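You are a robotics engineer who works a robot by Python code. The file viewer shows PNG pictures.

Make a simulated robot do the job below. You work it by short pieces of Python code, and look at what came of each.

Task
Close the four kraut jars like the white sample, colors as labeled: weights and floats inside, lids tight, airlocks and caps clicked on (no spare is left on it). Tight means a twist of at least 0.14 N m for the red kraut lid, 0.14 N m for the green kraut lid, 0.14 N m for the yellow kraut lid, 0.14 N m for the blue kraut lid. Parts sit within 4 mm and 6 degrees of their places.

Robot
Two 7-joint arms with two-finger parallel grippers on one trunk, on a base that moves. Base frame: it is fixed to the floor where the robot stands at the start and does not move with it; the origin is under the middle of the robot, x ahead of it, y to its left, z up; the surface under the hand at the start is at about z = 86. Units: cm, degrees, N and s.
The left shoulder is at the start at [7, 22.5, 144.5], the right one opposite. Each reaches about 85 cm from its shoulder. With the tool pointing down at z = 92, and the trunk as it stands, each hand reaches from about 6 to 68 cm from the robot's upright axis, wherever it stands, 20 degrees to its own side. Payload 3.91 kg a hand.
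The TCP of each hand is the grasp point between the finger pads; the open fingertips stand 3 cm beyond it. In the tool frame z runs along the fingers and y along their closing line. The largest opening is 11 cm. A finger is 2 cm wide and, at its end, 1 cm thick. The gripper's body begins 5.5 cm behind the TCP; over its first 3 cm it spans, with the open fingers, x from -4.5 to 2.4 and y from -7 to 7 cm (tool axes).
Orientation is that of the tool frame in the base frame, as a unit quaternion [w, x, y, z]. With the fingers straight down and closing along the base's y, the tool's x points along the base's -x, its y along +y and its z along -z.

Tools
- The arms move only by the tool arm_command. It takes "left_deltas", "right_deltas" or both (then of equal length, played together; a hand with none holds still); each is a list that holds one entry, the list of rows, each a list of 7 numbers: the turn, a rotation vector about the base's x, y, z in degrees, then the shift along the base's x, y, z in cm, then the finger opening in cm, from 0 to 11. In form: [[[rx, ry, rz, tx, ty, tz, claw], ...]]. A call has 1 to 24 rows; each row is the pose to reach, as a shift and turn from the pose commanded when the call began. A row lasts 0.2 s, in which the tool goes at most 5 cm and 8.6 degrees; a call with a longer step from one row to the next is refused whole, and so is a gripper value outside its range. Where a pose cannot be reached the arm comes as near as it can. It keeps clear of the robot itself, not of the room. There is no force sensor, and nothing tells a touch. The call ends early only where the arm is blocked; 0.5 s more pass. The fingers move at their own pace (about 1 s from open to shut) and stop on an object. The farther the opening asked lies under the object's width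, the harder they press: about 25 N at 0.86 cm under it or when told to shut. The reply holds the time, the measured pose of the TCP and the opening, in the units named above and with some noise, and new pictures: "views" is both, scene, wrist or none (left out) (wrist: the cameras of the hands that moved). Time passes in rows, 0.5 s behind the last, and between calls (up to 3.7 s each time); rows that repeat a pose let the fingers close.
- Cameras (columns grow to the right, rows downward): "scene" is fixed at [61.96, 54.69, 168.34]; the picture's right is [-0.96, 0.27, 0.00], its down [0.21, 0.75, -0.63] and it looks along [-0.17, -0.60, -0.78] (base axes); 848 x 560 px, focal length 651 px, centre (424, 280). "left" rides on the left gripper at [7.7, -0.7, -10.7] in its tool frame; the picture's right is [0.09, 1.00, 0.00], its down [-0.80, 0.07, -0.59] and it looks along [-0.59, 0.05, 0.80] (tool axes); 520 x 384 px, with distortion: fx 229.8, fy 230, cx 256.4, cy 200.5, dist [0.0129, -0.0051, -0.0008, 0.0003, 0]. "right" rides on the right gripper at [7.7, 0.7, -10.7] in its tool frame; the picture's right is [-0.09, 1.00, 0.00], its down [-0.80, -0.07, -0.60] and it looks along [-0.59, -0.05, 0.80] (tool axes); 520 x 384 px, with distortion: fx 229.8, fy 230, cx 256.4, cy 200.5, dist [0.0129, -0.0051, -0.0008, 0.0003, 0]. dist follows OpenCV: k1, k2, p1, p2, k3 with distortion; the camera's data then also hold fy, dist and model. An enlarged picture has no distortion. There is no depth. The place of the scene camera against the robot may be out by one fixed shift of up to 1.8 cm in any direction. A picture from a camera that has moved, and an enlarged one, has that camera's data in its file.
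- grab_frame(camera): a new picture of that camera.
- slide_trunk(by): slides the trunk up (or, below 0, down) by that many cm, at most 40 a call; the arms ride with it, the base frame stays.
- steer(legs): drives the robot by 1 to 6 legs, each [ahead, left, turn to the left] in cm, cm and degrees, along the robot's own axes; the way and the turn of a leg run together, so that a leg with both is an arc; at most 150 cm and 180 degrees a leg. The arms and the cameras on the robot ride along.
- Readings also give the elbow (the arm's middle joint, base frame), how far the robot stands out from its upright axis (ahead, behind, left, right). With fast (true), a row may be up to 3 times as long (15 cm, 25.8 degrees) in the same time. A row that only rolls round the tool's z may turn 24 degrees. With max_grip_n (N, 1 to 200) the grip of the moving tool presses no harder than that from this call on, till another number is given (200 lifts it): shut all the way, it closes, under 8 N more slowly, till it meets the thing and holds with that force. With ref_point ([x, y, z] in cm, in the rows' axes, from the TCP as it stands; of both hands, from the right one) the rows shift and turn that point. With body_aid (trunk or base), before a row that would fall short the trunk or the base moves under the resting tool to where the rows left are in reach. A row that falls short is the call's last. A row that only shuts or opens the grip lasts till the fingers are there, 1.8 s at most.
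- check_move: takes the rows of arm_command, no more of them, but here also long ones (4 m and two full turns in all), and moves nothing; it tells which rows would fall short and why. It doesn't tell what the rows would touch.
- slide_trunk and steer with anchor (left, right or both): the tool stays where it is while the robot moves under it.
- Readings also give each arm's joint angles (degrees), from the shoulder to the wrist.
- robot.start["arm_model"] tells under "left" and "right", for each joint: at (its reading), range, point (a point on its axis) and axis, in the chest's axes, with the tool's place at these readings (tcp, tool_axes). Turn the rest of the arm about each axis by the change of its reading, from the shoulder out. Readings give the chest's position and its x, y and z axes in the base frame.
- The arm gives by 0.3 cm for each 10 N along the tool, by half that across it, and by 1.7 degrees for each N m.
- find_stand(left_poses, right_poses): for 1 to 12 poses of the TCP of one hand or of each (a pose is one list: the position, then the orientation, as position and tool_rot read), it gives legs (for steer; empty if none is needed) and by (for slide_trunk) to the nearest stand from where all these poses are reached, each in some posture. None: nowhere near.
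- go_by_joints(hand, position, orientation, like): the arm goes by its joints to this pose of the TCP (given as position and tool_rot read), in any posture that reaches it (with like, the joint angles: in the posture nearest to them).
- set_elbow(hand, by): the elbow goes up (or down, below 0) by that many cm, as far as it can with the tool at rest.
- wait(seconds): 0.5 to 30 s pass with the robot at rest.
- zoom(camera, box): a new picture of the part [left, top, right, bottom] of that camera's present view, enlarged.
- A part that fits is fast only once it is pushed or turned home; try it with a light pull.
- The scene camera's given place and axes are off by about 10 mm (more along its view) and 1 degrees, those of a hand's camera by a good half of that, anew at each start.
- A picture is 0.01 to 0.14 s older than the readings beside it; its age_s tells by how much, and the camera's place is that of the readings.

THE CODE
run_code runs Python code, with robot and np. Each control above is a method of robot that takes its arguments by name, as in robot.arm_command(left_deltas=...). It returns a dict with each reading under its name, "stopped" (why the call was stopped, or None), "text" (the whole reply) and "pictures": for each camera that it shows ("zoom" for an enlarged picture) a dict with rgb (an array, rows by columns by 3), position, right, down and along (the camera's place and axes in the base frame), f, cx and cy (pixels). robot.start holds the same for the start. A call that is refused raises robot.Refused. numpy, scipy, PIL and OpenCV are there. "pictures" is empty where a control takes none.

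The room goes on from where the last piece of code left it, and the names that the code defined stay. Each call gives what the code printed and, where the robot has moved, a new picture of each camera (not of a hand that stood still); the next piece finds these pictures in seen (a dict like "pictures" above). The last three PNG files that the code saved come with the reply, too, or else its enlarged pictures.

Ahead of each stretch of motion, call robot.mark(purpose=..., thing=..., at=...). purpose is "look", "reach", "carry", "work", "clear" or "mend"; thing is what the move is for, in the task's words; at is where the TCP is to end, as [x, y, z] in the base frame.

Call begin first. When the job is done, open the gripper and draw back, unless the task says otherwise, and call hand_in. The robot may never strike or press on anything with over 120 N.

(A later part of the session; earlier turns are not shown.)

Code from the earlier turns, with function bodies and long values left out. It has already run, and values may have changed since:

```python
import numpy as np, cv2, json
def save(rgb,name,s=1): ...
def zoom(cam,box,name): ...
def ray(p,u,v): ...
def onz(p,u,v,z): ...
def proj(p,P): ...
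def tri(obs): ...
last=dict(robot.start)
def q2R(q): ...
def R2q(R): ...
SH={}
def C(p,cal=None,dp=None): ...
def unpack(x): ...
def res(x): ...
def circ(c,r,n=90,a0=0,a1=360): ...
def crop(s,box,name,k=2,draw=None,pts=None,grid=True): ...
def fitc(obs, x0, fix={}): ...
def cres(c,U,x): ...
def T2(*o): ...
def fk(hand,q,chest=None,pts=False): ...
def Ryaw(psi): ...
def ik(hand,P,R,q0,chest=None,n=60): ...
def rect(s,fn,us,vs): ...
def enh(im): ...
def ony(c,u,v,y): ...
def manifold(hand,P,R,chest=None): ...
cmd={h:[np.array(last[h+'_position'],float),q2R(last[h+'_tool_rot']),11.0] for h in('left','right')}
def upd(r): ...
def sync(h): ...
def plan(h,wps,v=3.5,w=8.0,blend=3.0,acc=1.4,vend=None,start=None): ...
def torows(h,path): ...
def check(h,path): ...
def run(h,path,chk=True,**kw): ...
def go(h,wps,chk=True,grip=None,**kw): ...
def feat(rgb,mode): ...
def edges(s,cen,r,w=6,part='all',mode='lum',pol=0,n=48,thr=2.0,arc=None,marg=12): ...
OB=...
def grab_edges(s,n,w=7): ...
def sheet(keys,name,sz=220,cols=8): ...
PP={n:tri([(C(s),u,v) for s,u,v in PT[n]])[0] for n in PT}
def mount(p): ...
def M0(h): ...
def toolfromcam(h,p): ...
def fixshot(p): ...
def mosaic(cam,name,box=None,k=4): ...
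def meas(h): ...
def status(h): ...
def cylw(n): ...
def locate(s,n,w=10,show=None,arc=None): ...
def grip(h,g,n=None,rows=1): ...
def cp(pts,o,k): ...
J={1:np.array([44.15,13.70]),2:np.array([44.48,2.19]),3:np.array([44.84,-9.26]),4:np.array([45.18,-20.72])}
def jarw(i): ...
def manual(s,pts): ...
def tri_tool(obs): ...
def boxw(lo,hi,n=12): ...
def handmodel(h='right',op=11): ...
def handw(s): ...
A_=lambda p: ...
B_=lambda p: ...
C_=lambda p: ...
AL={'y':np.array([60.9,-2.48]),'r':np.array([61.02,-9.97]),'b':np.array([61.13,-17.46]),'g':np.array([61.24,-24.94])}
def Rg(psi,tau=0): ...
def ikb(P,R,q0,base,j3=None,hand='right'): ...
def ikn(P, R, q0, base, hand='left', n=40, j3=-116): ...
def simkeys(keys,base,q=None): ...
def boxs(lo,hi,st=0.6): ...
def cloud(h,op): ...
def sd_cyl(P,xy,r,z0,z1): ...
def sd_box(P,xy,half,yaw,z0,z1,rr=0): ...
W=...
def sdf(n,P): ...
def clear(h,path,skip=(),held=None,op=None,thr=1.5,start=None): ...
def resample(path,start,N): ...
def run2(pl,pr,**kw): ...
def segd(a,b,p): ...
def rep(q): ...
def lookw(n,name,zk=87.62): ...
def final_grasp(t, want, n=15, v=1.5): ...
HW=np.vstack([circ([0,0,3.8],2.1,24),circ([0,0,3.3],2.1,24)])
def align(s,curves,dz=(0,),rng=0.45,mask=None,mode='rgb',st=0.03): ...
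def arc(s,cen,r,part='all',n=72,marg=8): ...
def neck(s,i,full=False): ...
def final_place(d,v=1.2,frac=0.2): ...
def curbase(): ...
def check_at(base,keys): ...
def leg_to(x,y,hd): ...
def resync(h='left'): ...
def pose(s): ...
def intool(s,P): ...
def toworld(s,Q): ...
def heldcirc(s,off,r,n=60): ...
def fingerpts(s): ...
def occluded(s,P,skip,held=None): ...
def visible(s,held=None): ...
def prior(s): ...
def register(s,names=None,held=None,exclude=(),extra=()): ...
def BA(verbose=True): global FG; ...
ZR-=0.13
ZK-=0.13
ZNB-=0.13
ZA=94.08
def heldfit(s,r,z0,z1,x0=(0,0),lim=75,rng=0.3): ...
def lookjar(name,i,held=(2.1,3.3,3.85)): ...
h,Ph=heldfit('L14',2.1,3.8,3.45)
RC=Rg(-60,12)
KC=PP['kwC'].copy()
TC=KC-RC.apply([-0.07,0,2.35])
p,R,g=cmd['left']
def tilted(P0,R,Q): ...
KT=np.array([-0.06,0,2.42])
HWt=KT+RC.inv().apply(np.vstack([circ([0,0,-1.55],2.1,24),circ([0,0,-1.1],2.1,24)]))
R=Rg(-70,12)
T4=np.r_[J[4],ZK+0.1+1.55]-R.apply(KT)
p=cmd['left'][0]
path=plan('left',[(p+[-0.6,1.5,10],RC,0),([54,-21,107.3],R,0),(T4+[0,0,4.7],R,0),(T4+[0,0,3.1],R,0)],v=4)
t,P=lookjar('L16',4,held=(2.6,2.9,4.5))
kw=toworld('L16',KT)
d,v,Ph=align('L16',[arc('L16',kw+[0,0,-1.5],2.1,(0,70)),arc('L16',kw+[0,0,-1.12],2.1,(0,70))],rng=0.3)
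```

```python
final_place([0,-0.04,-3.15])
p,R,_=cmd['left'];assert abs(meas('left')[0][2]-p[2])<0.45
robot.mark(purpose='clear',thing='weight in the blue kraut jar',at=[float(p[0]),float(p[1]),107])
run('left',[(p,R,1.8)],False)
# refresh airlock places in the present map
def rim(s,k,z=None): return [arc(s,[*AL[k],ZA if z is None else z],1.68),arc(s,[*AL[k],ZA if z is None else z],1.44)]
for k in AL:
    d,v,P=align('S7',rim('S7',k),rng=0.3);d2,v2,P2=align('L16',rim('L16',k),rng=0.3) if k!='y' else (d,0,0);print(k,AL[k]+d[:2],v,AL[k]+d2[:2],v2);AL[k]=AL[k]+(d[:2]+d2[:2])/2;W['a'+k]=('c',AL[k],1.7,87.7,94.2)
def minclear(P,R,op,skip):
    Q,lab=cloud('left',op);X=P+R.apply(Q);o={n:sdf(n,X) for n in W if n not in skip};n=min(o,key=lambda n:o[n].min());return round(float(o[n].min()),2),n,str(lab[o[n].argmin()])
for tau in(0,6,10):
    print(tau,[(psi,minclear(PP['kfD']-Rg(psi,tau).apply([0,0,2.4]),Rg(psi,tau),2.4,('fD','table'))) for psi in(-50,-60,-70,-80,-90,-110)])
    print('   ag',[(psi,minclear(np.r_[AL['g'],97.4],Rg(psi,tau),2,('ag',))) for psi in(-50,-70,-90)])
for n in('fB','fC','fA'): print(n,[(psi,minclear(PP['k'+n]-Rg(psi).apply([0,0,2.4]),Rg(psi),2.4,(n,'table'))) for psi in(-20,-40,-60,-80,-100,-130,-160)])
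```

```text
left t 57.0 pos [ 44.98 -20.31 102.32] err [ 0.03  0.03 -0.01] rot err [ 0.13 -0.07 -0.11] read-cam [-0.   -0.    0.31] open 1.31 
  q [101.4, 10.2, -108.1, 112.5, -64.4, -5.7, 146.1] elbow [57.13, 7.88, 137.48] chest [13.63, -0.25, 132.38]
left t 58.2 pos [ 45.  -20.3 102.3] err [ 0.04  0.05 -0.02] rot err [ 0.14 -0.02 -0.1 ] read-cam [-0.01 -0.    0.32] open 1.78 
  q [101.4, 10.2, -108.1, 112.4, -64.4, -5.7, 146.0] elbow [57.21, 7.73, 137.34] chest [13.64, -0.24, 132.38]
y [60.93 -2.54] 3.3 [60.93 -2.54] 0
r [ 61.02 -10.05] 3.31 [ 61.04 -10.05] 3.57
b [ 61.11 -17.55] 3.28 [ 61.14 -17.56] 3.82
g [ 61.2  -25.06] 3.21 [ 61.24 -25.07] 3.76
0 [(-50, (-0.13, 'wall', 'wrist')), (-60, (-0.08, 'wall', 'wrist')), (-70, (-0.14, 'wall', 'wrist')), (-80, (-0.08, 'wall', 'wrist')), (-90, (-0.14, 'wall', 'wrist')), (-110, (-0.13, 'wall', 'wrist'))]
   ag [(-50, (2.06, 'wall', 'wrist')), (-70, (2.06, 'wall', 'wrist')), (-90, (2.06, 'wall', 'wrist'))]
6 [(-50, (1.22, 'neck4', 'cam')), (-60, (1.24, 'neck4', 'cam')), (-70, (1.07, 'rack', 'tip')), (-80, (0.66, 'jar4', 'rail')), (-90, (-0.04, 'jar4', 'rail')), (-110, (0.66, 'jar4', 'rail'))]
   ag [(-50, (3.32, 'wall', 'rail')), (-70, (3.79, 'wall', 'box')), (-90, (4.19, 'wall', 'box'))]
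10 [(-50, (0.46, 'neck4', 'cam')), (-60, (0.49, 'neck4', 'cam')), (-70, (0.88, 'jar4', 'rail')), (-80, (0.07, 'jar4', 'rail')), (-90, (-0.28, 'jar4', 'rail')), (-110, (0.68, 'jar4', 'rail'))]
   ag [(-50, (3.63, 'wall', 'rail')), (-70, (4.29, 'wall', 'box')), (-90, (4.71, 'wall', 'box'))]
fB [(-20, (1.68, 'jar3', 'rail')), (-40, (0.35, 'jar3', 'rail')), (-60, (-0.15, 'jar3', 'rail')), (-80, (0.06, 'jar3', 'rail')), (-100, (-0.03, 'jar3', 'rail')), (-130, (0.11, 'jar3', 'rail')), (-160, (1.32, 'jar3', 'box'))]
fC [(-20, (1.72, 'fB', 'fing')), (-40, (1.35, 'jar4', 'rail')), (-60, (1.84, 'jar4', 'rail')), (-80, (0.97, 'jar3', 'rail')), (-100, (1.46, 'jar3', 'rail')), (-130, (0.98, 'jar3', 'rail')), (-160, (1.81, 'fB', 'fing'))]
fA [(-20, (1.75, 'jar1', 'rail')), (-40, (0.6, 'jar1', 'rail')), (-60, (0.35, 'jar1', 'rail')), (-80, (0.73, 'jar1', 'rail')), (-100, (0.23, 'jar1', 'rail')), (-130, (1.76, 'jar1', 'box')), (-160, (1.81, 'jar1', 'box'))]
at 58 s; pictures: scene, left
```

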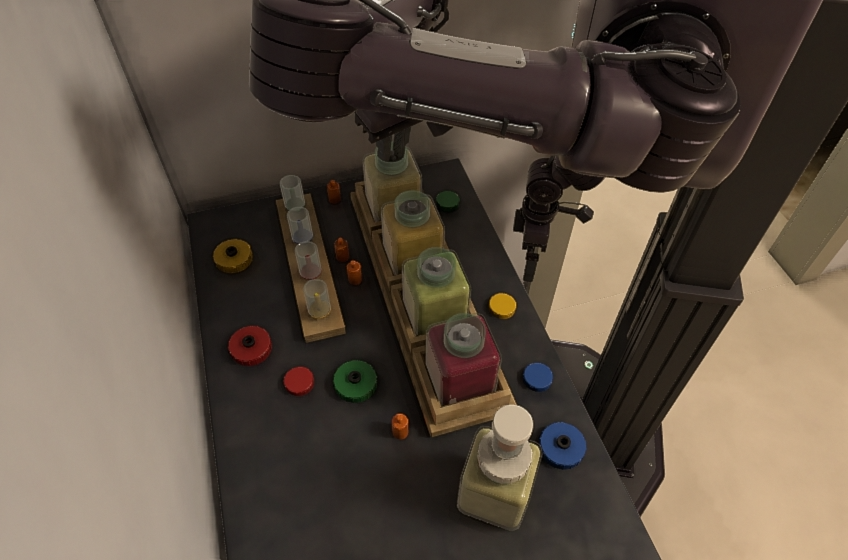

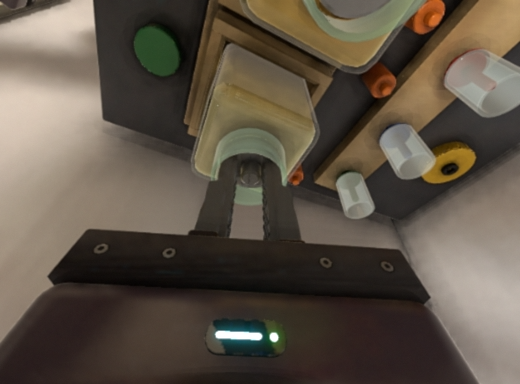

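```python
RF=Rg(-62,6);KF=np.array([-0.03,0,2.42]);TF=PP['kfD']-RF.apply(KF)
robot.mark(purpose='reach',thing='float for the green airlock',at=[float(a) for a in TF])
p,R,g=cmd['left']
path=plan('left',[(p+[0,0.3,4.6],R,1.8),(TF+[0,0.6,12.5],RF,2.4),(TF+[0,0,1.9],RF,2.4)],v=3.2,blend=2.2)
clear('left',path[1:],thr=2.5,start=path[0]);clear('left',[(TF,RF,2.4)],thr=2.5,start=path[-1])
run('left',path)
def lookf(n,name):
    mosaic('left',name);register(name,extra=[n]);locate(name,n,6);t=intool(name,[*OB[n][1:3],90.21]);print('knob in tool',t)
    crop(name,[750,380,1250,830],'a.png',1.8,fingerpts(name)+[cylw(n),circ([*OB[n][1:3],90.21],0.33,24)]);return t
t=lookf('fD','L17')
```

```text
clearance 9 rows {'fD': (1.09, 'tip', 8), 'neck4': (1.23, 'tip', 0), 'wall': (1.77, 'box', 8), 'rack': (1.83, 'tip', 8), 'jar4': (2.38, 'rail', 8)}
clearance 1 rows {'fD': (0.08, 'tip', 0), 'neck4': (1.26, 'cam', 0), 'rack': (1.29, 'tip', 0), 'wall': (1.77, 'box', 0), 'jar4': (1.95, 'rail', 0)}
left t 61.0 pos [ 54.17 -27.21  94.71] err [0.07 0.02 0.19] rot err [ 0.02 -0.24 -0.24] read-cam [0.02 0.1  0.08] open 2.4 
  q [92.1, -2.7, -115.7, 75.1, -61.0, 4.2, 132.5] elbow [54.86, 1.57, 132.4] chest [13.51, -0.35, 132.24]
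register L17 dp [-0.05  0.29 -0.05 -0.03  0.08 -0.  ] prior [-0.04  0.06 -0.07  0.01  0.05  0.04] tcp [ 54.14 -27.14  94.71] {'yl': 0.5, 'fD': 0.4}
fD [ 54.23 -27.49] n 42 med 0.25
knob in tool [ 0.12 -0.08  4.51]
at 61 s; pictures: scene, left, a.png
```

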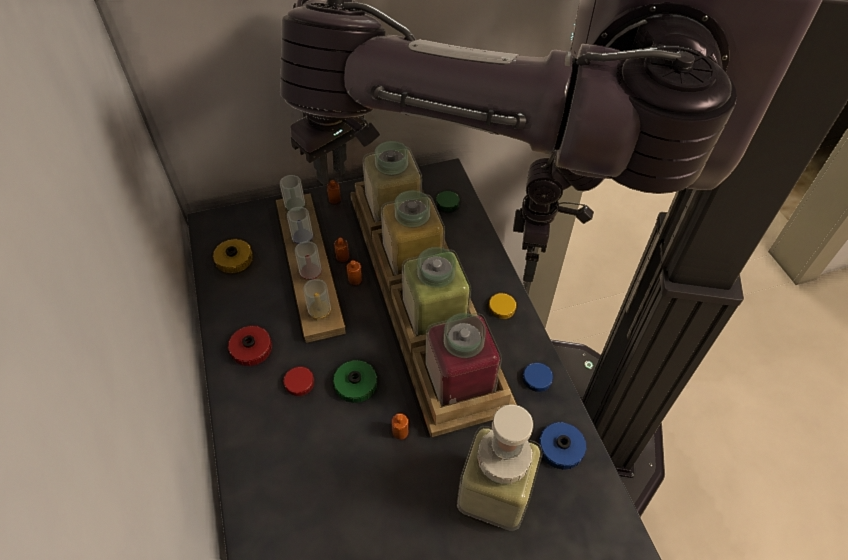

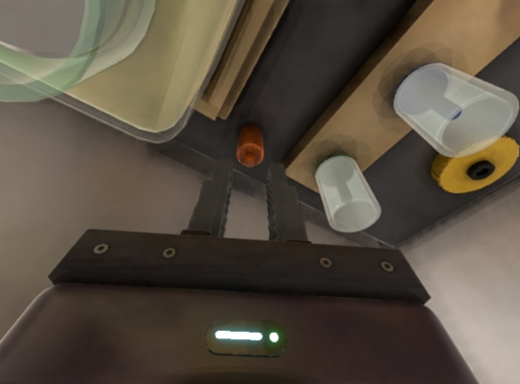

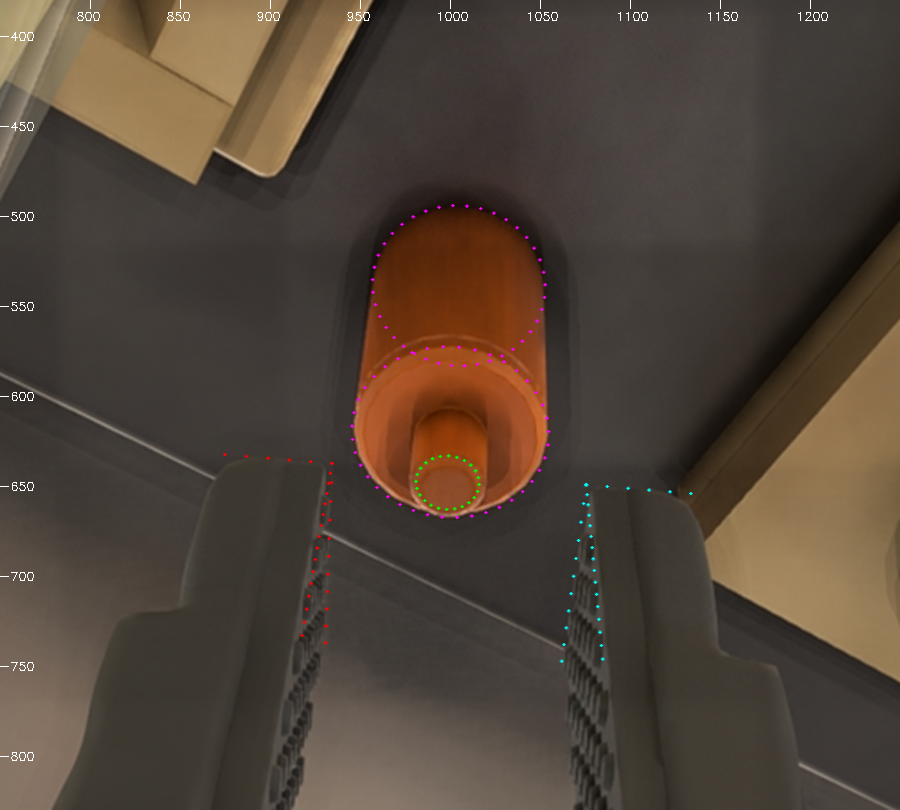

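```python
KF=np.array([-0.03,0,2.36])
def grasp_to(t,want,n):
    p,R,g=cmd['left'];d=R.apply(np.array(t)-np.array(want))
    path=plan('left',[(p+[d[0],d[1],d[2]*0.5],None,g),(p+d,None,g)],v=1.5,acc=0.8,blend=0.4);path+=[(path[-1][0],R,0.0)]
    return run('left',path,max_grip_n=n)
def floatcloud(R,K): return K+R.inv().apply(np.vstack([circ([0,0,z],1.07,16) for z in(-4.33,-3,-2,-0.9)]))
def carry_float(n,k,K,R,via=()):
    R0_=cmd['left'][1];p=cmd['left'][0];T=np.r_[AL[k],ZA+4.33+0.8]-R.apply(K)
    robot.mark(purpose='carry',thing='float into the %s airlock'%CN[k],at=[float(a) for a in T-[0,0,4.3]])
    W.pop(n,None)
    path=plan('left',[([p[0],p[1],T[2]+1.3],R0_,0),*via,(T+[0,0,1.3],R,0),(T,R,0)],v=3.2,blend=2.5);clear('left',path,held=floatcloud(R0_,K),op=0.8,thr=1.6)
    run('left',path)
def lookal(name,k,K):
    mosaic('left',name);register(name,held=(1.6,3,7))
    kw=toworld(name,K);x,y=AL[k]
    d,v,P=align(name,[arc(name,[x,y,ZA],1.68,(0,120)),arc(name,[x,y,ZA],1.44,(0,110)),arc(name,[x,y,88.9],1.68,'near')],rng=0.36)
    d2,v2,P2=align(name,[arc(name,kw+[0,0,-4.33],1.07,(0,75))],rng=0.36,mode='sat');d3,v3,P3=align(name,[arc(name,kw+[0,0,-1.0],1.07,(0,75)),arc(name,kw+[0,0,-1.2],1.07,(0,75))],rng=0.3)
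    print('cup',AL[k]+d[:2],v,'float bottom',kw+d2+[0,0,-4.33],v2,'float top',kw+d3,v3)
    crop(name,[830,330,1180,760],'a.png',2.2,[P,P2,P3]);return np.r_[AL[k]+d[:2],ZA],kw+d2+[0,0,-4.33],kw+d3
CN={'g':'green','b':'blue','r':'red','y':'yellow'}
grasp_to(t,KF,10);assert 0.55<last['left_opening']<1.0
carry_float('fD','g',KF,RF)
cup,fb,ft=lookal('L18','g',KF)
```

```text
left t 63.6 pos [ 54.09 -27.38  92.5 ] err [ 0.02 -0.05  0.14] rot err [0.35 0.14 0.14] read-cam [-0.04  0.15  0.09] open 0.68 
  q [89.2, -4.3, -117.6, 71.8, -59.1, 3.6, 131.7] elbow [54.65, 0.84, 131.1] chest [13.53, -0.47, 132.74]
clearance 8 rows {'table': (0.31, 'held', 0), 'ag': (0.68, 'held', 7), 'neck4': (1.58, 'cam', 0)}
left t 66.2 pos [ 61.19 -24.8  101.63] err [0.11 0.01 0.08] rot err [0.33 0.11 0.08] read-cam [-0.12 -0.02  0.2 ] open 0.68 
  q [99.5, 4.0, -114.2, 74.0, -64.9, 12.1, 125.1] elbow [56.56, 4.68, 136.63] chest [13.55, -0.46, 132.74]
register L18 dp [-0.01 -0.02 -0.02 -0.06  0.    0.1 ] prior [-0.01 -0.02 -0.02 -0.06 -0.01  0.1 ] tcp [ 61.13 -24.8  101.73] {'yl': 0.0}
cup [ 61.19 -25.11] 4.13 float bottom [ 61.25 -24.99  95.06] 3.68 float top [ 61.3  -25.13  99.39] 2.28
at 66 s; pictures: scene, left, a.png
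```

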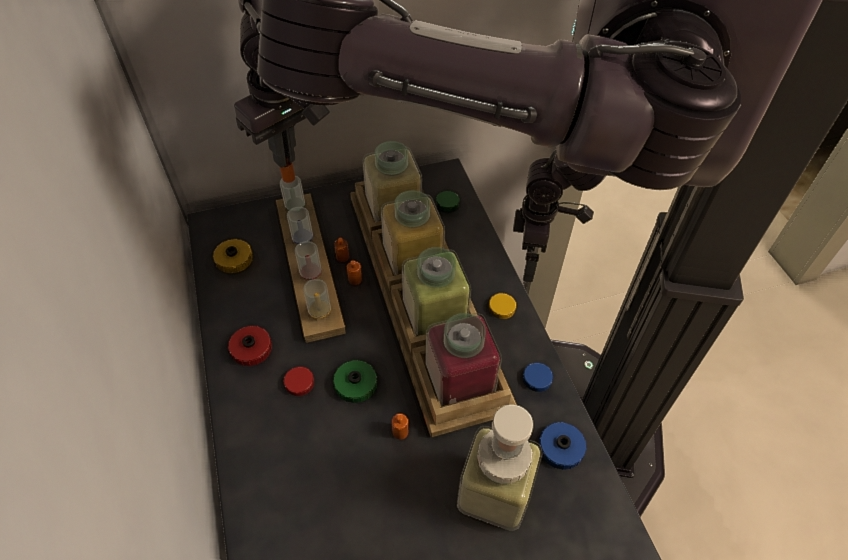

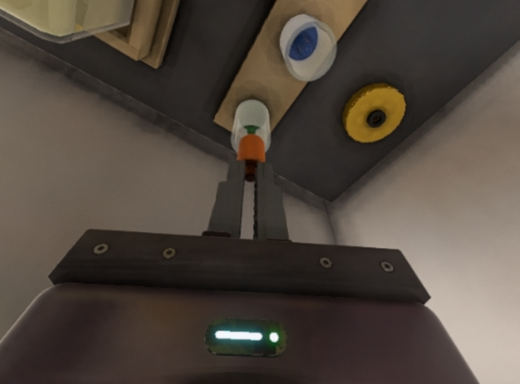

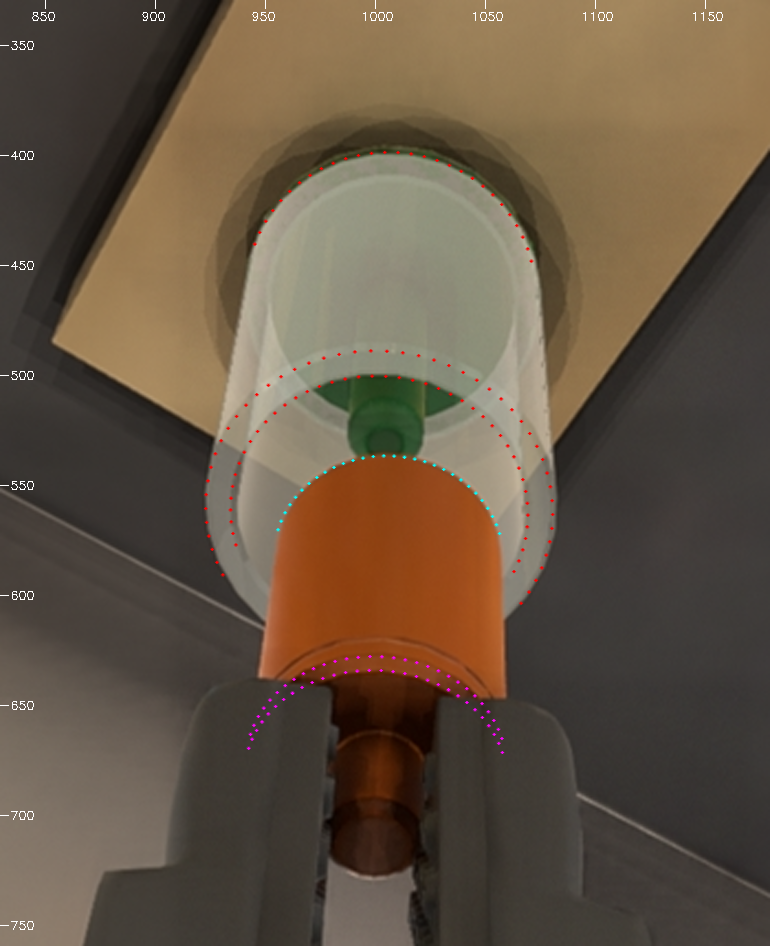

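```python
def scene_at(name,P,half=60,k=6):
    q=proj(C(dict(SH['S7'],f=651.4,cx=424,cy=280)),P)[0];W_,H_=848/k,560/k
    return mosaic('scene',name,[q[0]-W_/2,q[1]-H_/2,q[0]+W_/2,q[1]+H_/2],k)
d=cup-fb;final_place([d[0],d[1],97.47-pose('L18')[0][2]],v=1.5,frac=0.12)
mosaic('left','L19',[185,115,315,211]);scene_at('S19',[*AL['g'],92])
a=crop('L19',[100,0,420,384],None,1.45);b=crop('S19',[200,0,650,560],None,1)
save(np.hstack([a[:556],b[:556]]),'a.png')
```

```text
left t 67.7 pos [ 61.02 -24.97  97.53] err [-0.01 -0.03  0.25] rot err [0.29 0.03 0.19] read-cam [-0.03  0.03 -0.  ] open 0.68 
  q [94.6, 2.7, -116.0, 71.0, -62.0, 9.3, 124.0] elbow [56.31, 3.97, 134.23] chest [13.55, -0.46, 132.74]
at 68 s; pictures: scene, left, a.png
```

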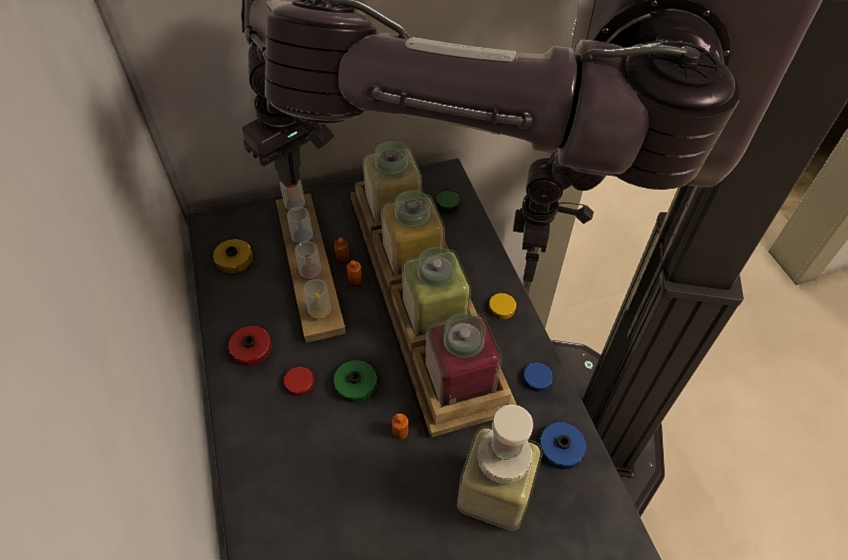

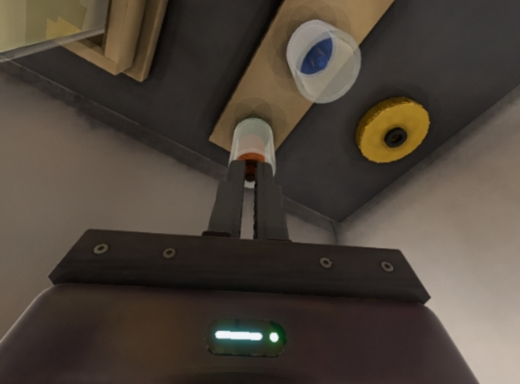

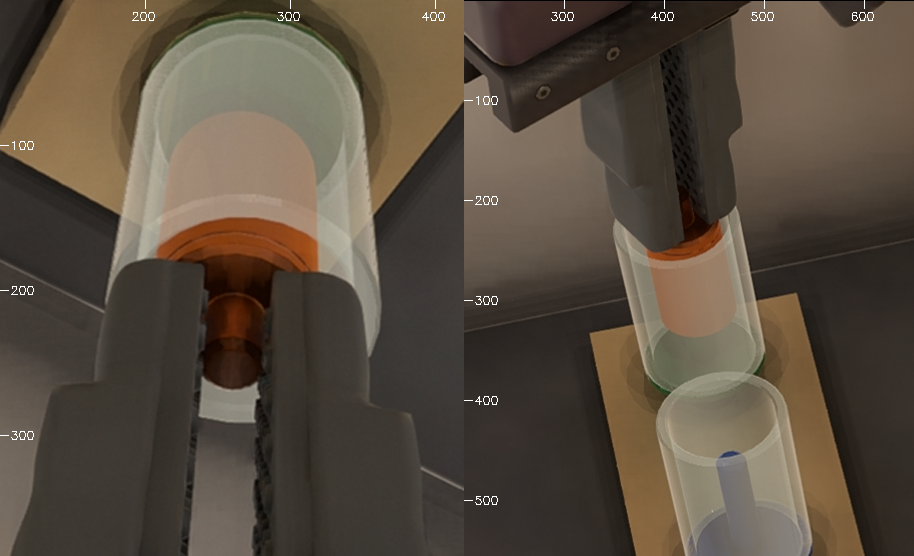

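```python
def release_and_reach_float(n,k,R,open_=2.4,zt=100.2,via=()):
    p,R0_,_=cmd['left'];robot.mark(purpose='clear',thing='float in its airlock',at=[float(p[0]),float(p[1]),zt])
    run('left',[(p,R0_,open_)],False)
    T=np.r_[OB[n][1:3],90.21]-R.apply([0,0,2.36]);robot.mark(purpose='reach',thing='float for the %s airlock'%CN[k],at=[float(a) for a in T])
    path=plan('left',[([p[0],p[1],zt],R0_,open_),*via,([T[0],T[1],zt],R,open_),(T+[0,0,1.9],R,open_)],v=3.2,blend=2)
    clear('left',path,thr=1.8);clear('left',[(T,R,open_)],thr=1.8,start=path[-1]);run('left',path)
R=Rg(-22)
release_and_reach_float('fC','b',R)
t=lookf('fC','L20');scene_at('S20',[*AL['g'],92]);crop('S20',[200,0,650,560],'b.png',1.5)
```

```text
left t 68.4 pos [ 61.01 -24.96  97.53] err [-0.02 -0.02  0.24] rot err [0.32 0.08 0.17] read-cam [-0.03  0.04 -0.01] open 2.38 
  q [94.6, 2.7, -116.0, 71.0, -62.0, 9.3, 123.9] elbow [56.31, 3.97, 134.23] chest [13.55, -0.46, 132.74]
clearance 10 rows {'ag': (0.61, 'tip', 0), 'fC': (1.08, 'tip', 9)}
clearance 1 rows {'fC': (0.1, 'tip', 0), 'fB': (1.73, 'fing', 0)}
left t 70.9 pos [ 55.4  -14.17  94.64] err [-0.04 -0.06  0.17] rot err [ 0.07  0.18 -0.26] read-cam [ 0.05  0.09 -0.06] open 2.38 
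  q [90.6, 19.0, -112.4, 95.4, -67.8, -1.4, 168.7] elbow [59.02, 12.09, 131.7] chest [13.6, -0.26, 132.4]
register L20 dp [-0.08  0.07  0.09  0.01  0.07  0.01] prior [-0.07  0.04  0.06  0.03  0.05 -0.03] tcp [ 55.41 -14.1   94.66] {'fB': 0.2, 'fC': 0.6}
fC [ 55.45 -14.11] n 42 med 0.24
knob in tool [-0.06  0.01  4.45]
at 71 s; pictures: scene, left, a.png, b.png
```

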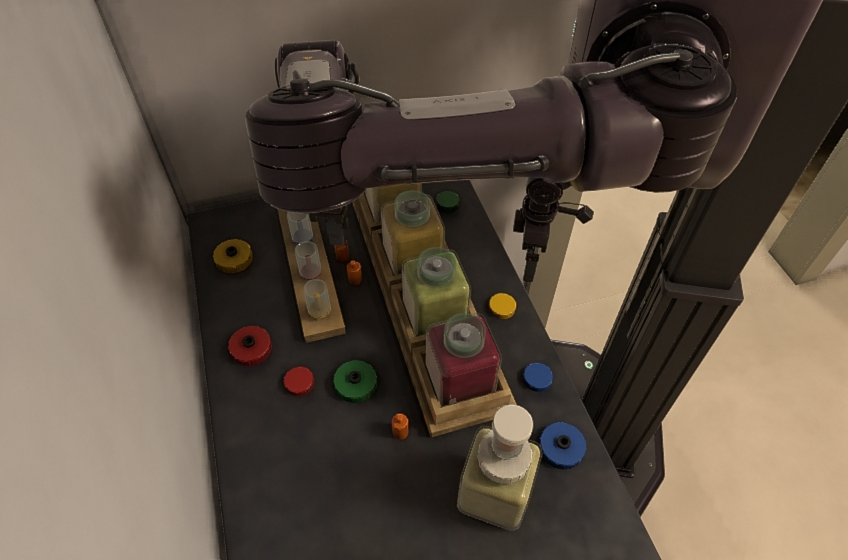

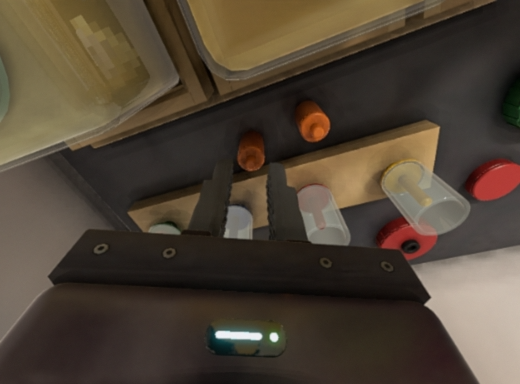

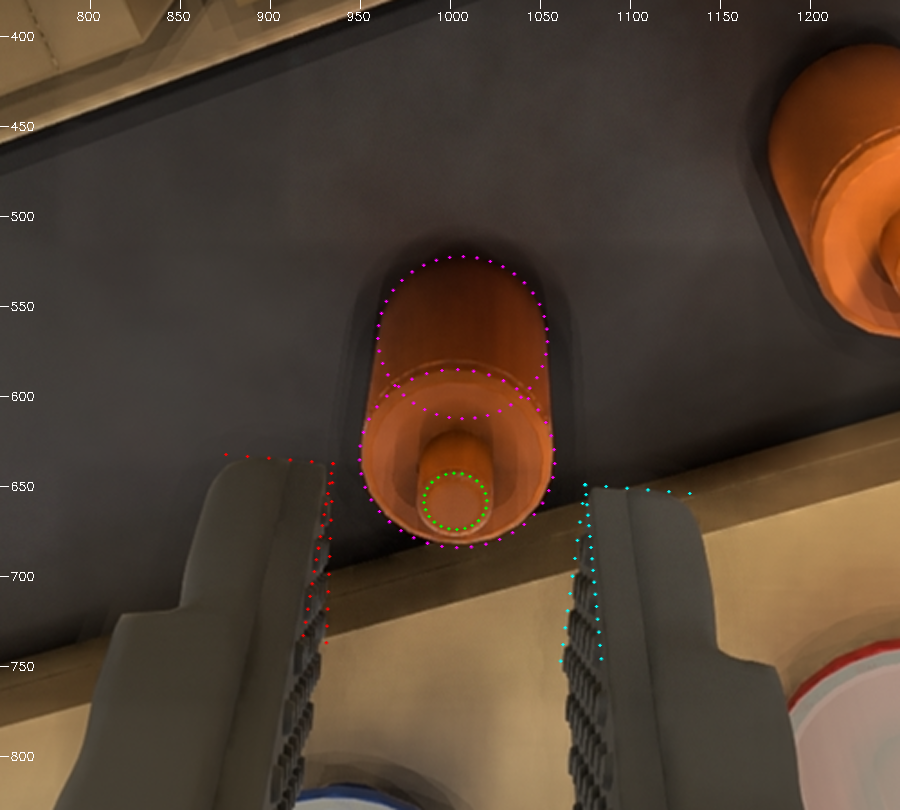

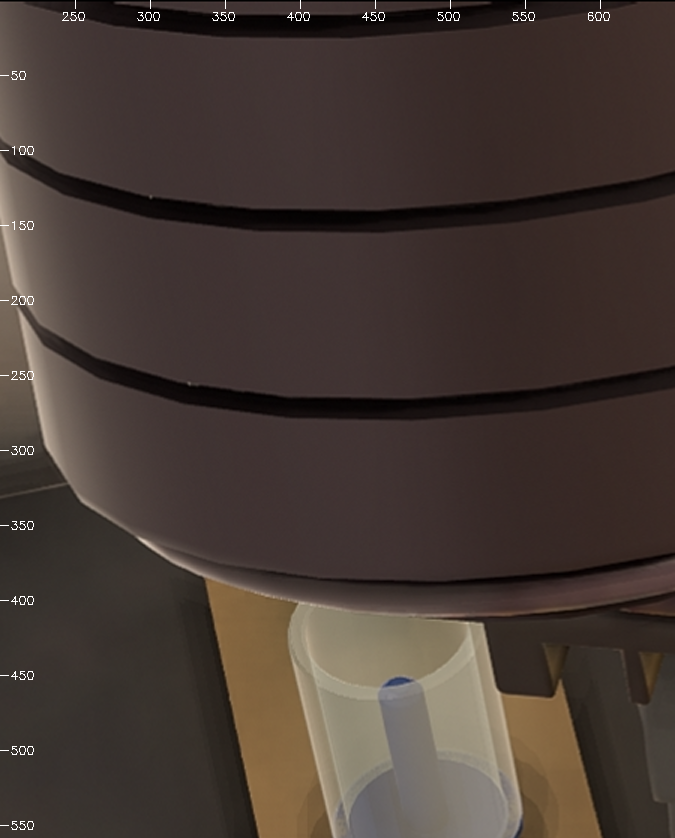

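```python
def carry_float(n,k,K,R,Rl=None):
    R0_=cmd['left'][1];p=cmd['left'][0];T=np.r_[AL[k],ZA+4.33+0.8]-R.apply(K)
    robot.mark(purpose='carry',thing='float into the %s airlock'%CN[k],at=[float(a) for a in T-[0,0,4.3]])
    W.pop(n,None)
    path=plan('left',[([p[0],p[1],T[2]+1.3],R if Rl is None else Rl,0),(T+[0,0,1.3],R,0),(T,R,0)],v=3.2,blend=2.5);clear('left',path,held=floatcloud(R0_,K),op=0.8,thr=1.6)
    run('left',path)
def lookal(name,k,K):
    mosaic('left',name);register(name,held=(1.6,3,7))
    kw=toworld(name,K);x,y=AL[k]
    d,v,P=align(name,[arc(name,[x,y,ZA],1.68,(0,120)),arc(name,[x,y,ZA],1.42,(0,110)),arc(name,[x,y,88.9],1.68,'near')],rng=0.36)
    d2,v2,P2=align(name,[arc(name,kw+[0,0,-4.33],1.07,(0,75))],rng=0.36,mode='sat')
    print('cup',AL[k]+d[:2],v,'float bottom',kw+d2+[0,0,-4.33],v2,'swing',d2)
    crop(name,[830,330,1180,760],'a.png',2.2,[P,P2]);return np.r_[AL[k]+d[:2],ZA],kw+d2+[0,0,-4.33]
KF=np.array([0,0,2.36])
grasp_to(t,KF,10);assert 0.55<last['left_opening']<1.0
carry_float('fC','b',KF,Rg(-30))
cup,fb=lookal('L21','b',KF)
scene_at('S21',[*AL['g'],92]);crop('S21',[200,0,650,560],'b.png',1.5)
```

```text
left t 73.0 pos [ 55.54 -14.12  92.46] err [0.05 0.01 0.08] rot err [ 0.04  0.15 -0.23] read-cam [-0.17  0.13  0.02] open 0.7 
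  q [88.2, 18.4, -113.5, 93.2, -66.0, -3.0, 167.4] elbow [58.72, 11.78, 130.55] chest [13.6, -0.26, 132.39]
clearance 8 rows {'table': (0.28, 'held', 0), 'ab': (0.68, 'held', 7), 'board': (1.52, 'held', 0)}
left t 75.0 pos [ 61.19 -17.5  101.82] err [0.06 0.06 0.25] rot err [0.01 0.01 0.25] read-cam [-0.07  0.03  0.07] open 0.69 
  q [100.2, 14.4, -112.5, 84.5, -71.0, 11.8, 155.3] elbow [58.0, 9.64, 136.8] chest [13.45, -0.29, 132.33]
register L21 dp [-0.05  0.09 -0.01 -0.08 -0.04 -0.04] prior [ 0.01  0.05 -0.02 -0.03  0.01  0.04] tcp [ 61.1  -17.54 101.78] {'rl': 0.0}
cup [ 61.14 -17.6 ] 4.24 float bottom [ 61.12 -17.54  95.09] 3.84 swing [ 0.02 -0.    0.  ]
at 75 s; pictures: scene, left, a.png, b.png
```

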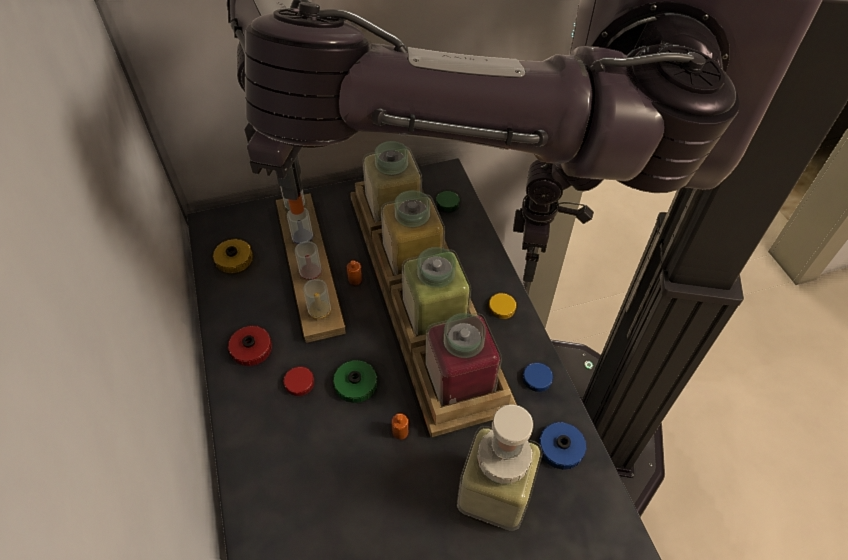

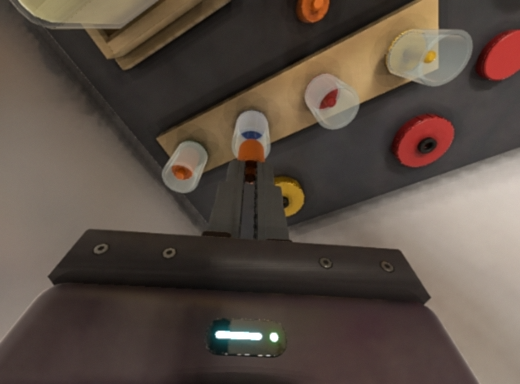

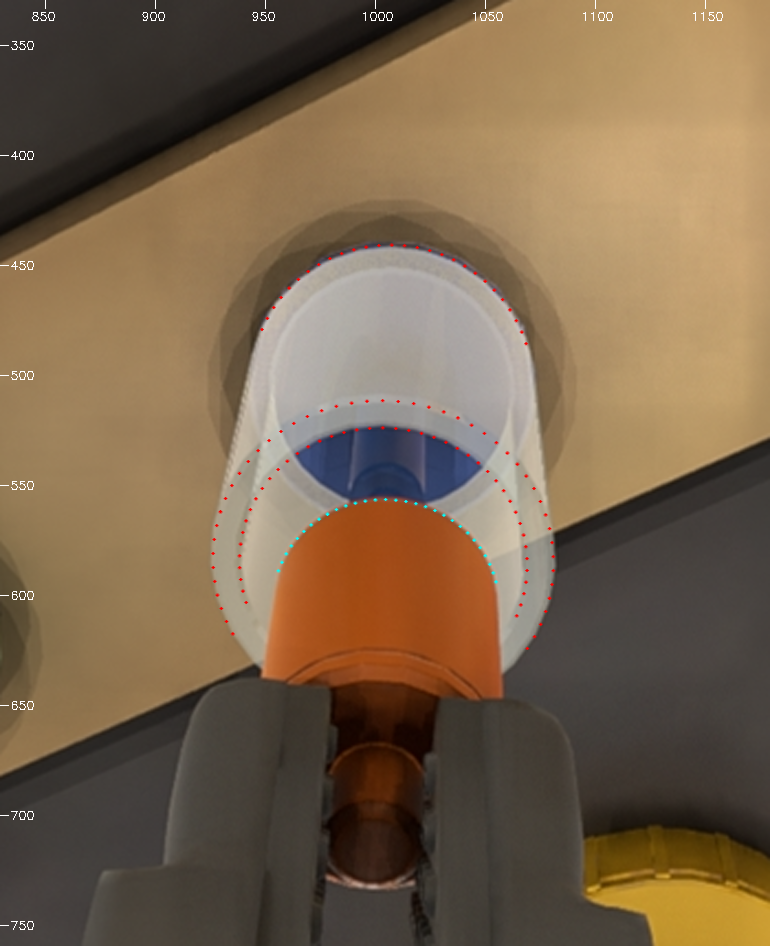

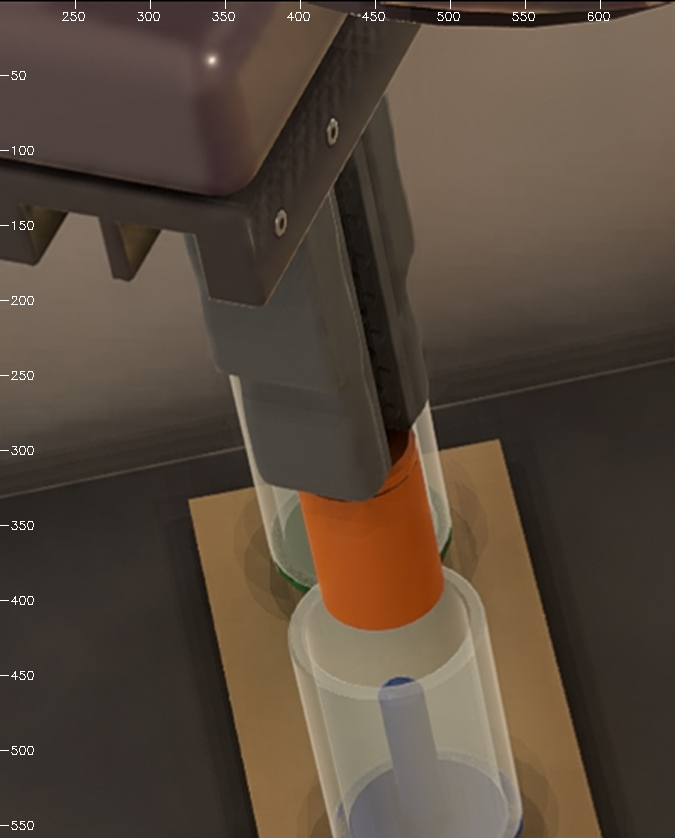

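```python
def insert_float(name,cup,fb):
    d=cup-fb;final_place([d[0],d[1],97.38-pose(name)[0][2]],v=1.5,frac=0.12)
    assert abs(meas('left')[0][2]-97.38)<0.4
insert_float('L21',cup,fb)
release_and_reach_float('fB','r',Rg(-22))
t=lookf('fB','L22')
```

```text
left t 76.3 pos [ 61.11 -17.68  97.31] err [-0.04 -0.06  0.14] rot err [-0.03 -0.08  0.23] read-cam [0.03 0.16 0.18] open 0.69 
  q [96.3, 12.7, -115.6, 81.7, -66.7, 9.4, 154.8] elbow [58.2, 9.14, 134.52] chest [13.56, -0.25, 132.16]
left t 77.3 pos [ 61.09 -17.87  97.4 ] err [-0.06 -0.25  0.23] rot err [-0.    0.08 -0.32] read-cam [0.02 0.32 0.04] open 2.37 
  q [96.3, 12.6, -115.7, 81.6, -66.6, 9.5, 154.3] elbow [58.2, 9.14, 134.52] chest [13.56, -0.25, 132.16]
clearance 8 rows {'ab': (0.61, 'tip', 0), 'fB': (1.08, 'tip', 7)}
clearance 1 rows {'fB': (0.12, 'tip', 0), 'jar3': (1.5, 'rail', 0)}
left t 79.4 pos [54.44 -9.01 94.68] err [ 0.01 -0.07  0.21] rot err [ 0.08  0.21 -0.22] read-cam [-0.04  0.09  0.01] open 2.37 
  q [92.9, 27.6, -115.4, 106.3, -66.2, -3.9, 170.0] elbow [59.08, 16.77, 132.67] chest [13.61, -0.3, 132.19]
register L22 dp [ 0.   -0.06 -0.1  -0.04  0.09 -0.05] prior [-0.02  0.01 -0.02 -0.02  0.04  0.01] tcp [54.4  -8.91 94.63] {'gl': 0.7, 'rc': 0.5, 'fB': 0.3}
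fB [54.44 -8.94] n 42 med 0.49
knob in tool [-0.06 -0.01  4.42]
at 79 s; pictures: scene, left, a.png
```

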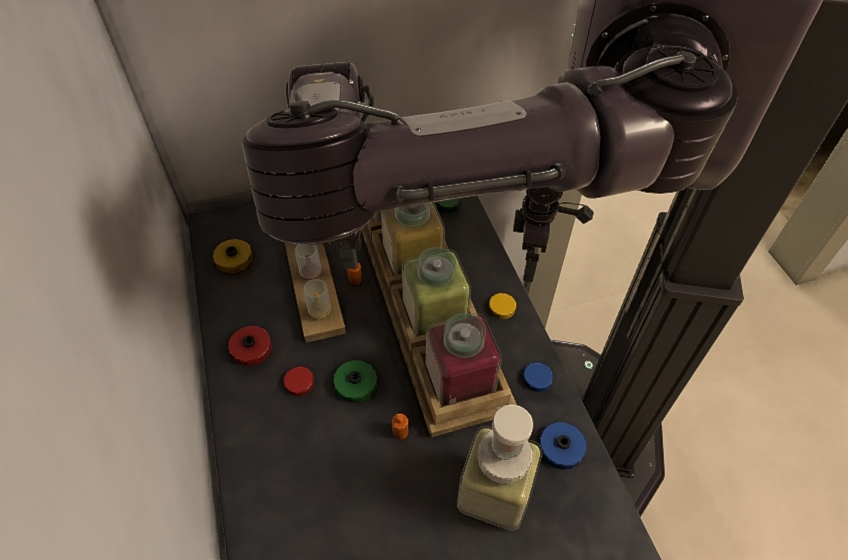

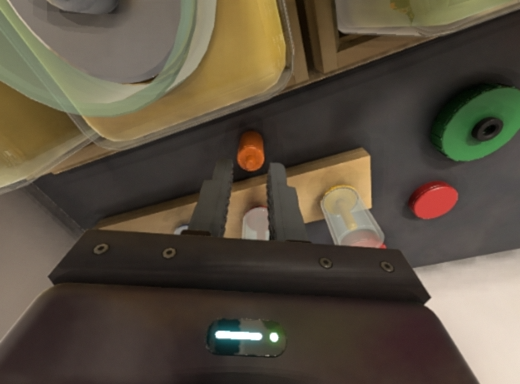

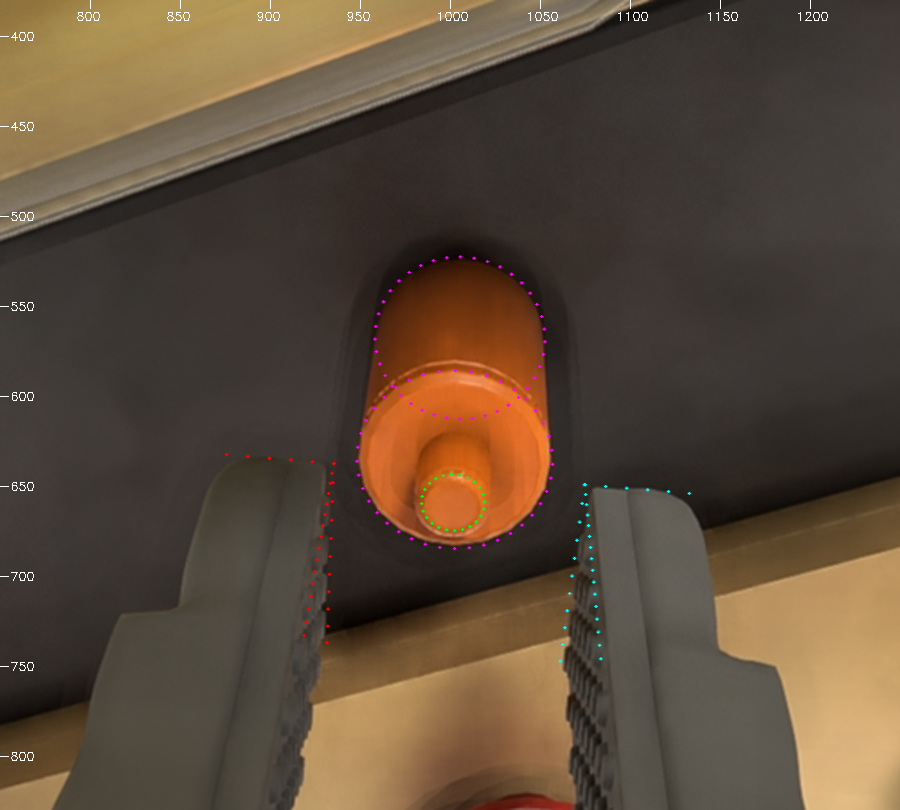

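```python
grasp_to(t,KF,10);assert 0.55<last['left_opening']<1.0
carry_float('fB','r',KF,Rg(-32))
cup,fb=lookal('L23','r',KF)
crop('L23',[300,350,900,850],'b.png',1.6)
```

```text
left t 81.6 pos [54.34 -8.92 92.56] err [-0.15  0.05  0.15] rot err [-0.02  0.11  0.11] read-cam [ 0.17 -0.02 -0.04] open 0.67 
  q [88.7, 27.2, -114.9, 103.6, -65.4, -6.9, 168.3] elbow [59.2, 16.62, 130.82] chest [13.47, -0.36, 132.6]
clearance 8 rows {'table': (0.31, 'held', 0), 'ar': (0.68, 'held', 7), 'jar3': (1.51, 'rail', 0)}
left t 83.6 pos [ 61.03 -10.14 101.68] err [-0.   -0.09  0.11] rot err [ 0.16  0.07 -0.22] read-cam [ 0.01  0.05 -0.  ] open 0.67 
  q [102.7, 27.8, -114.9, 98.9, -69.8, 8.2, 152.9] elbow [59.09, 16.99, 137.89] chest [13.52, -0.34, 132.42]
register L23 dp [ 0.04 -0.03 -0.07 -0.05  0.1   0.04] prior [-0.02 -0.05 -0.09  0.01  0.02 -0.  ] tcp [ 60.98 -10.04 101.73] {'rl': 0.1, 'rc': 0.3}
cup [ 61.04 -10.08] 3.71 float bottom [ 61.05 -10.06  95.04] 3.22 swing [ 0.08 -0.03  0.  ]
at 84 s; pictures: scene, left, a.png, b.png
```

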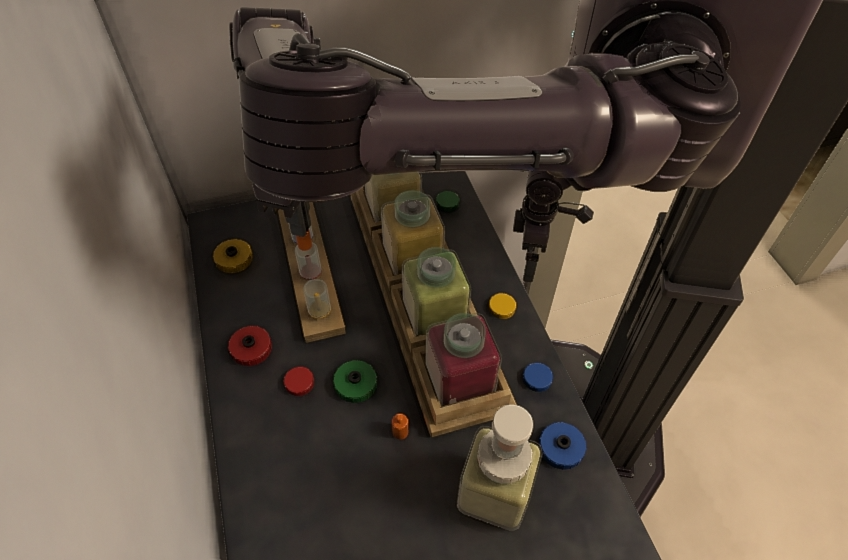

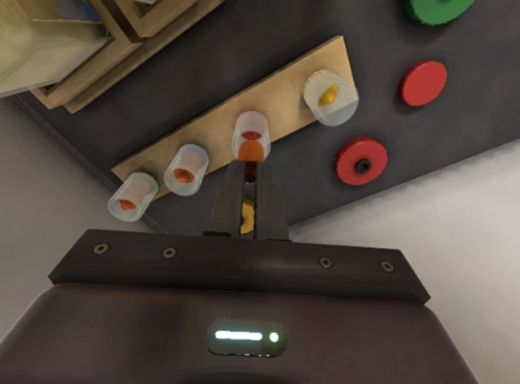

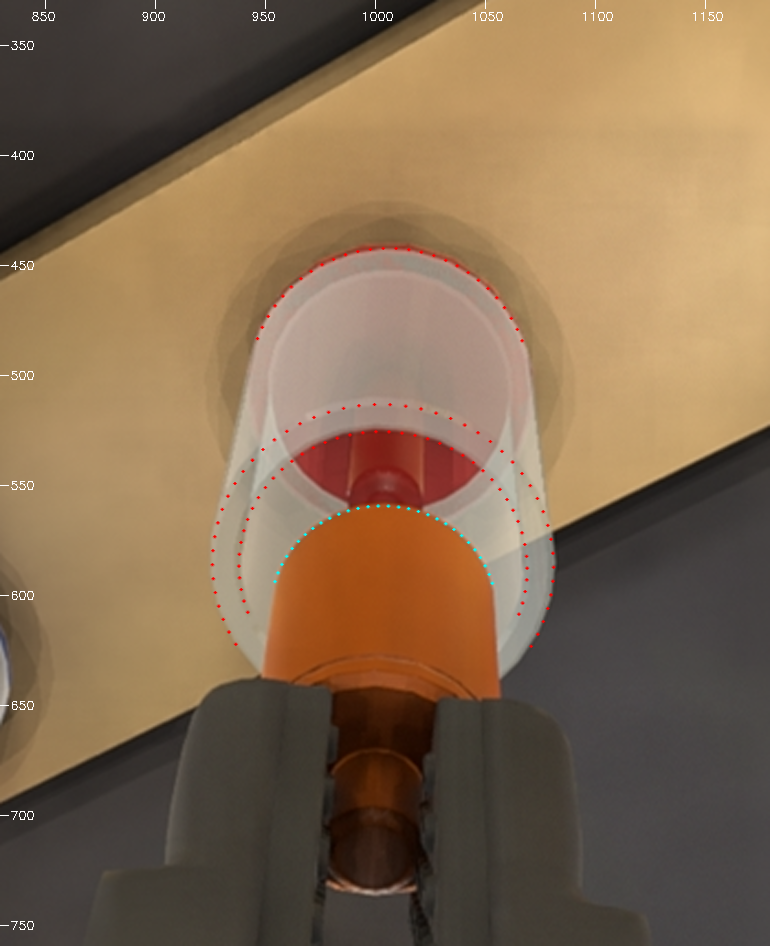

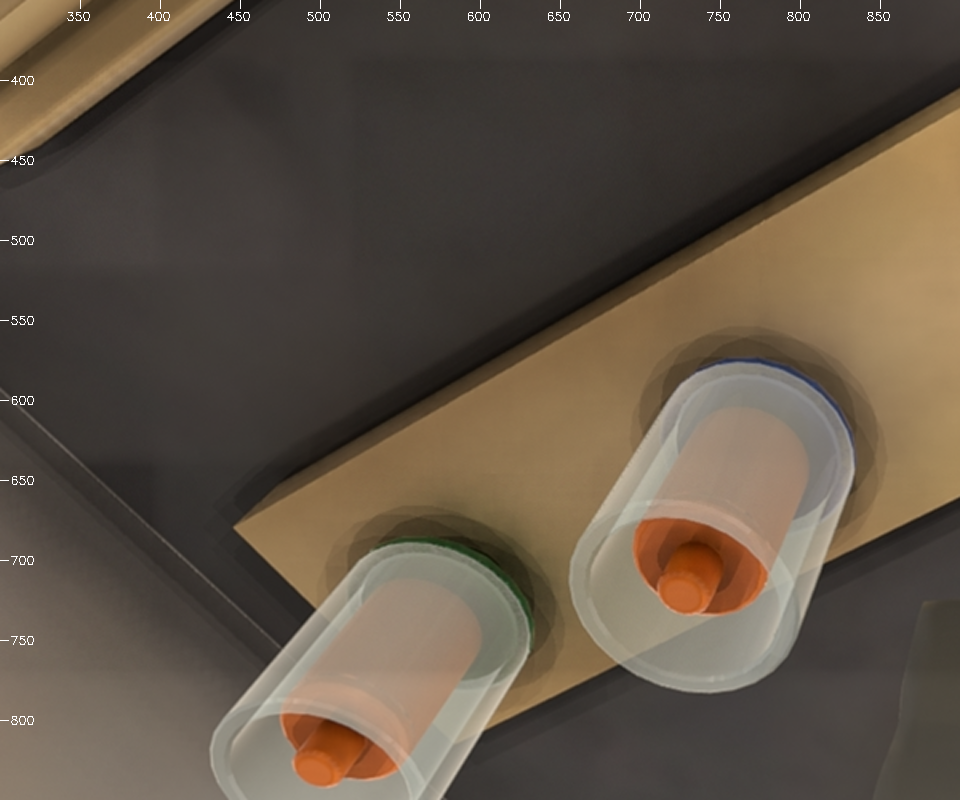

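```python
insert_float('L23',cup,fb)
p,R0_,_=cmd['left'];R=Rg(-15);T=PP['kfA']-R.apply([0,0,2.36])
path=plan('left',[([p[0],p[1],100.2],R0_,2.4),([57,12,100.2],Rg(-20),2.4),([T[0],T[1],98],R,2.4),(T,R,2.4),([T[0],T[1],97],R,2.4),([59,8,102.9],Rg(-25),2.4),([*AL['y'],102.9],Rg(-30),2.4)],v=3.2,blend=2)
clear('left',path,thr=2.5);print(check('left',path))
q=np.array(last['left_joint angles']);b=curbase()
for P,R_,g in path[::2]:
    q,e,Jp=ikn(P,R_,q,b);print(np.round(P),np.round(q),round(e,2),np.round(Jp[3]))
```

```text
left t 85.0 pos [ 60.97 -10.07  97.32] err [-0.06 -0.01  0.1 ] rot err [ 0.08 -0.05 -0.13] read-cam [0.11 0.05 0.16] open 0.67 
  q [97.5, 26.6, -116.7, 95.9, -66.3, 4.3, 151.5] elbow [59.13, 16.13, 134.83] chest [13.51, -0.36, 132.41]
clearance 23 rows {'fA': (0.25, 'tip', 12), 'ar': (0.68, 'tip', 0), 'jar1': (2.21, 'rail', 12)}
every row is in reach
[ 61. -10.  99.] [  99.   28. -116.   97.  -68.    5.  152.] 0.0 [ 59.  16. 136.]
[ 60.  -6. 100.] [ 102.   36. -116.  106.  -69.    4.  154.] 0.0 [ 59.  21. 137.]
[ 59.  -0. 100.] [ 104.   47. -118.  115.  -70.    1.  155.] 0.0 [ 57.  27. 136.]
[ 58.   6. 100.] [ 105.   60. -120.  123.  -72.   -2.  152.] 0.0 [ 55.  33. 136.]
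[ 57.  12. 100.] [ 109.   74. -124.  128.  -75.   -6.  147.] 0.0 [ 50.  39. 134.]
[54. 17. 98.] [ 107.   89. -125.  132.  -76.  -12.  141.] 0.0 [ 44.  43. 132.]
[54. 18. 94.] [ 100.   88. -129.  128.  -66.  -17.  136.] 0.0 [ 44.  43. 131.]
[54. 17. 98.] [ 104.   88. -123.  131.  -75.  -13.  140.] 0.0 [ 45.  43. 132.]
[ 57.  12. 100.] [ 109.   76. -124.  129.  -75.   -5.  145.] 0.0 [ 50.  39. 134.]
[ 59.   7. 103.] [ 112.   63. -122.  124.  -75.    2.  148.] 0.0 [ 53.  34. 137.]
[ 60.   1. 103.] [ 109.   50. -118.  117.  -72.    4.  151.] 0.0 [ 57.  28. 138.]
[ 61.  -3. 103.] [ 107.   43. -117.  111.  -72.    6.  151.] 0.0 [ 58.  25. 138.]
at 85 s; pictures: scene, left
```

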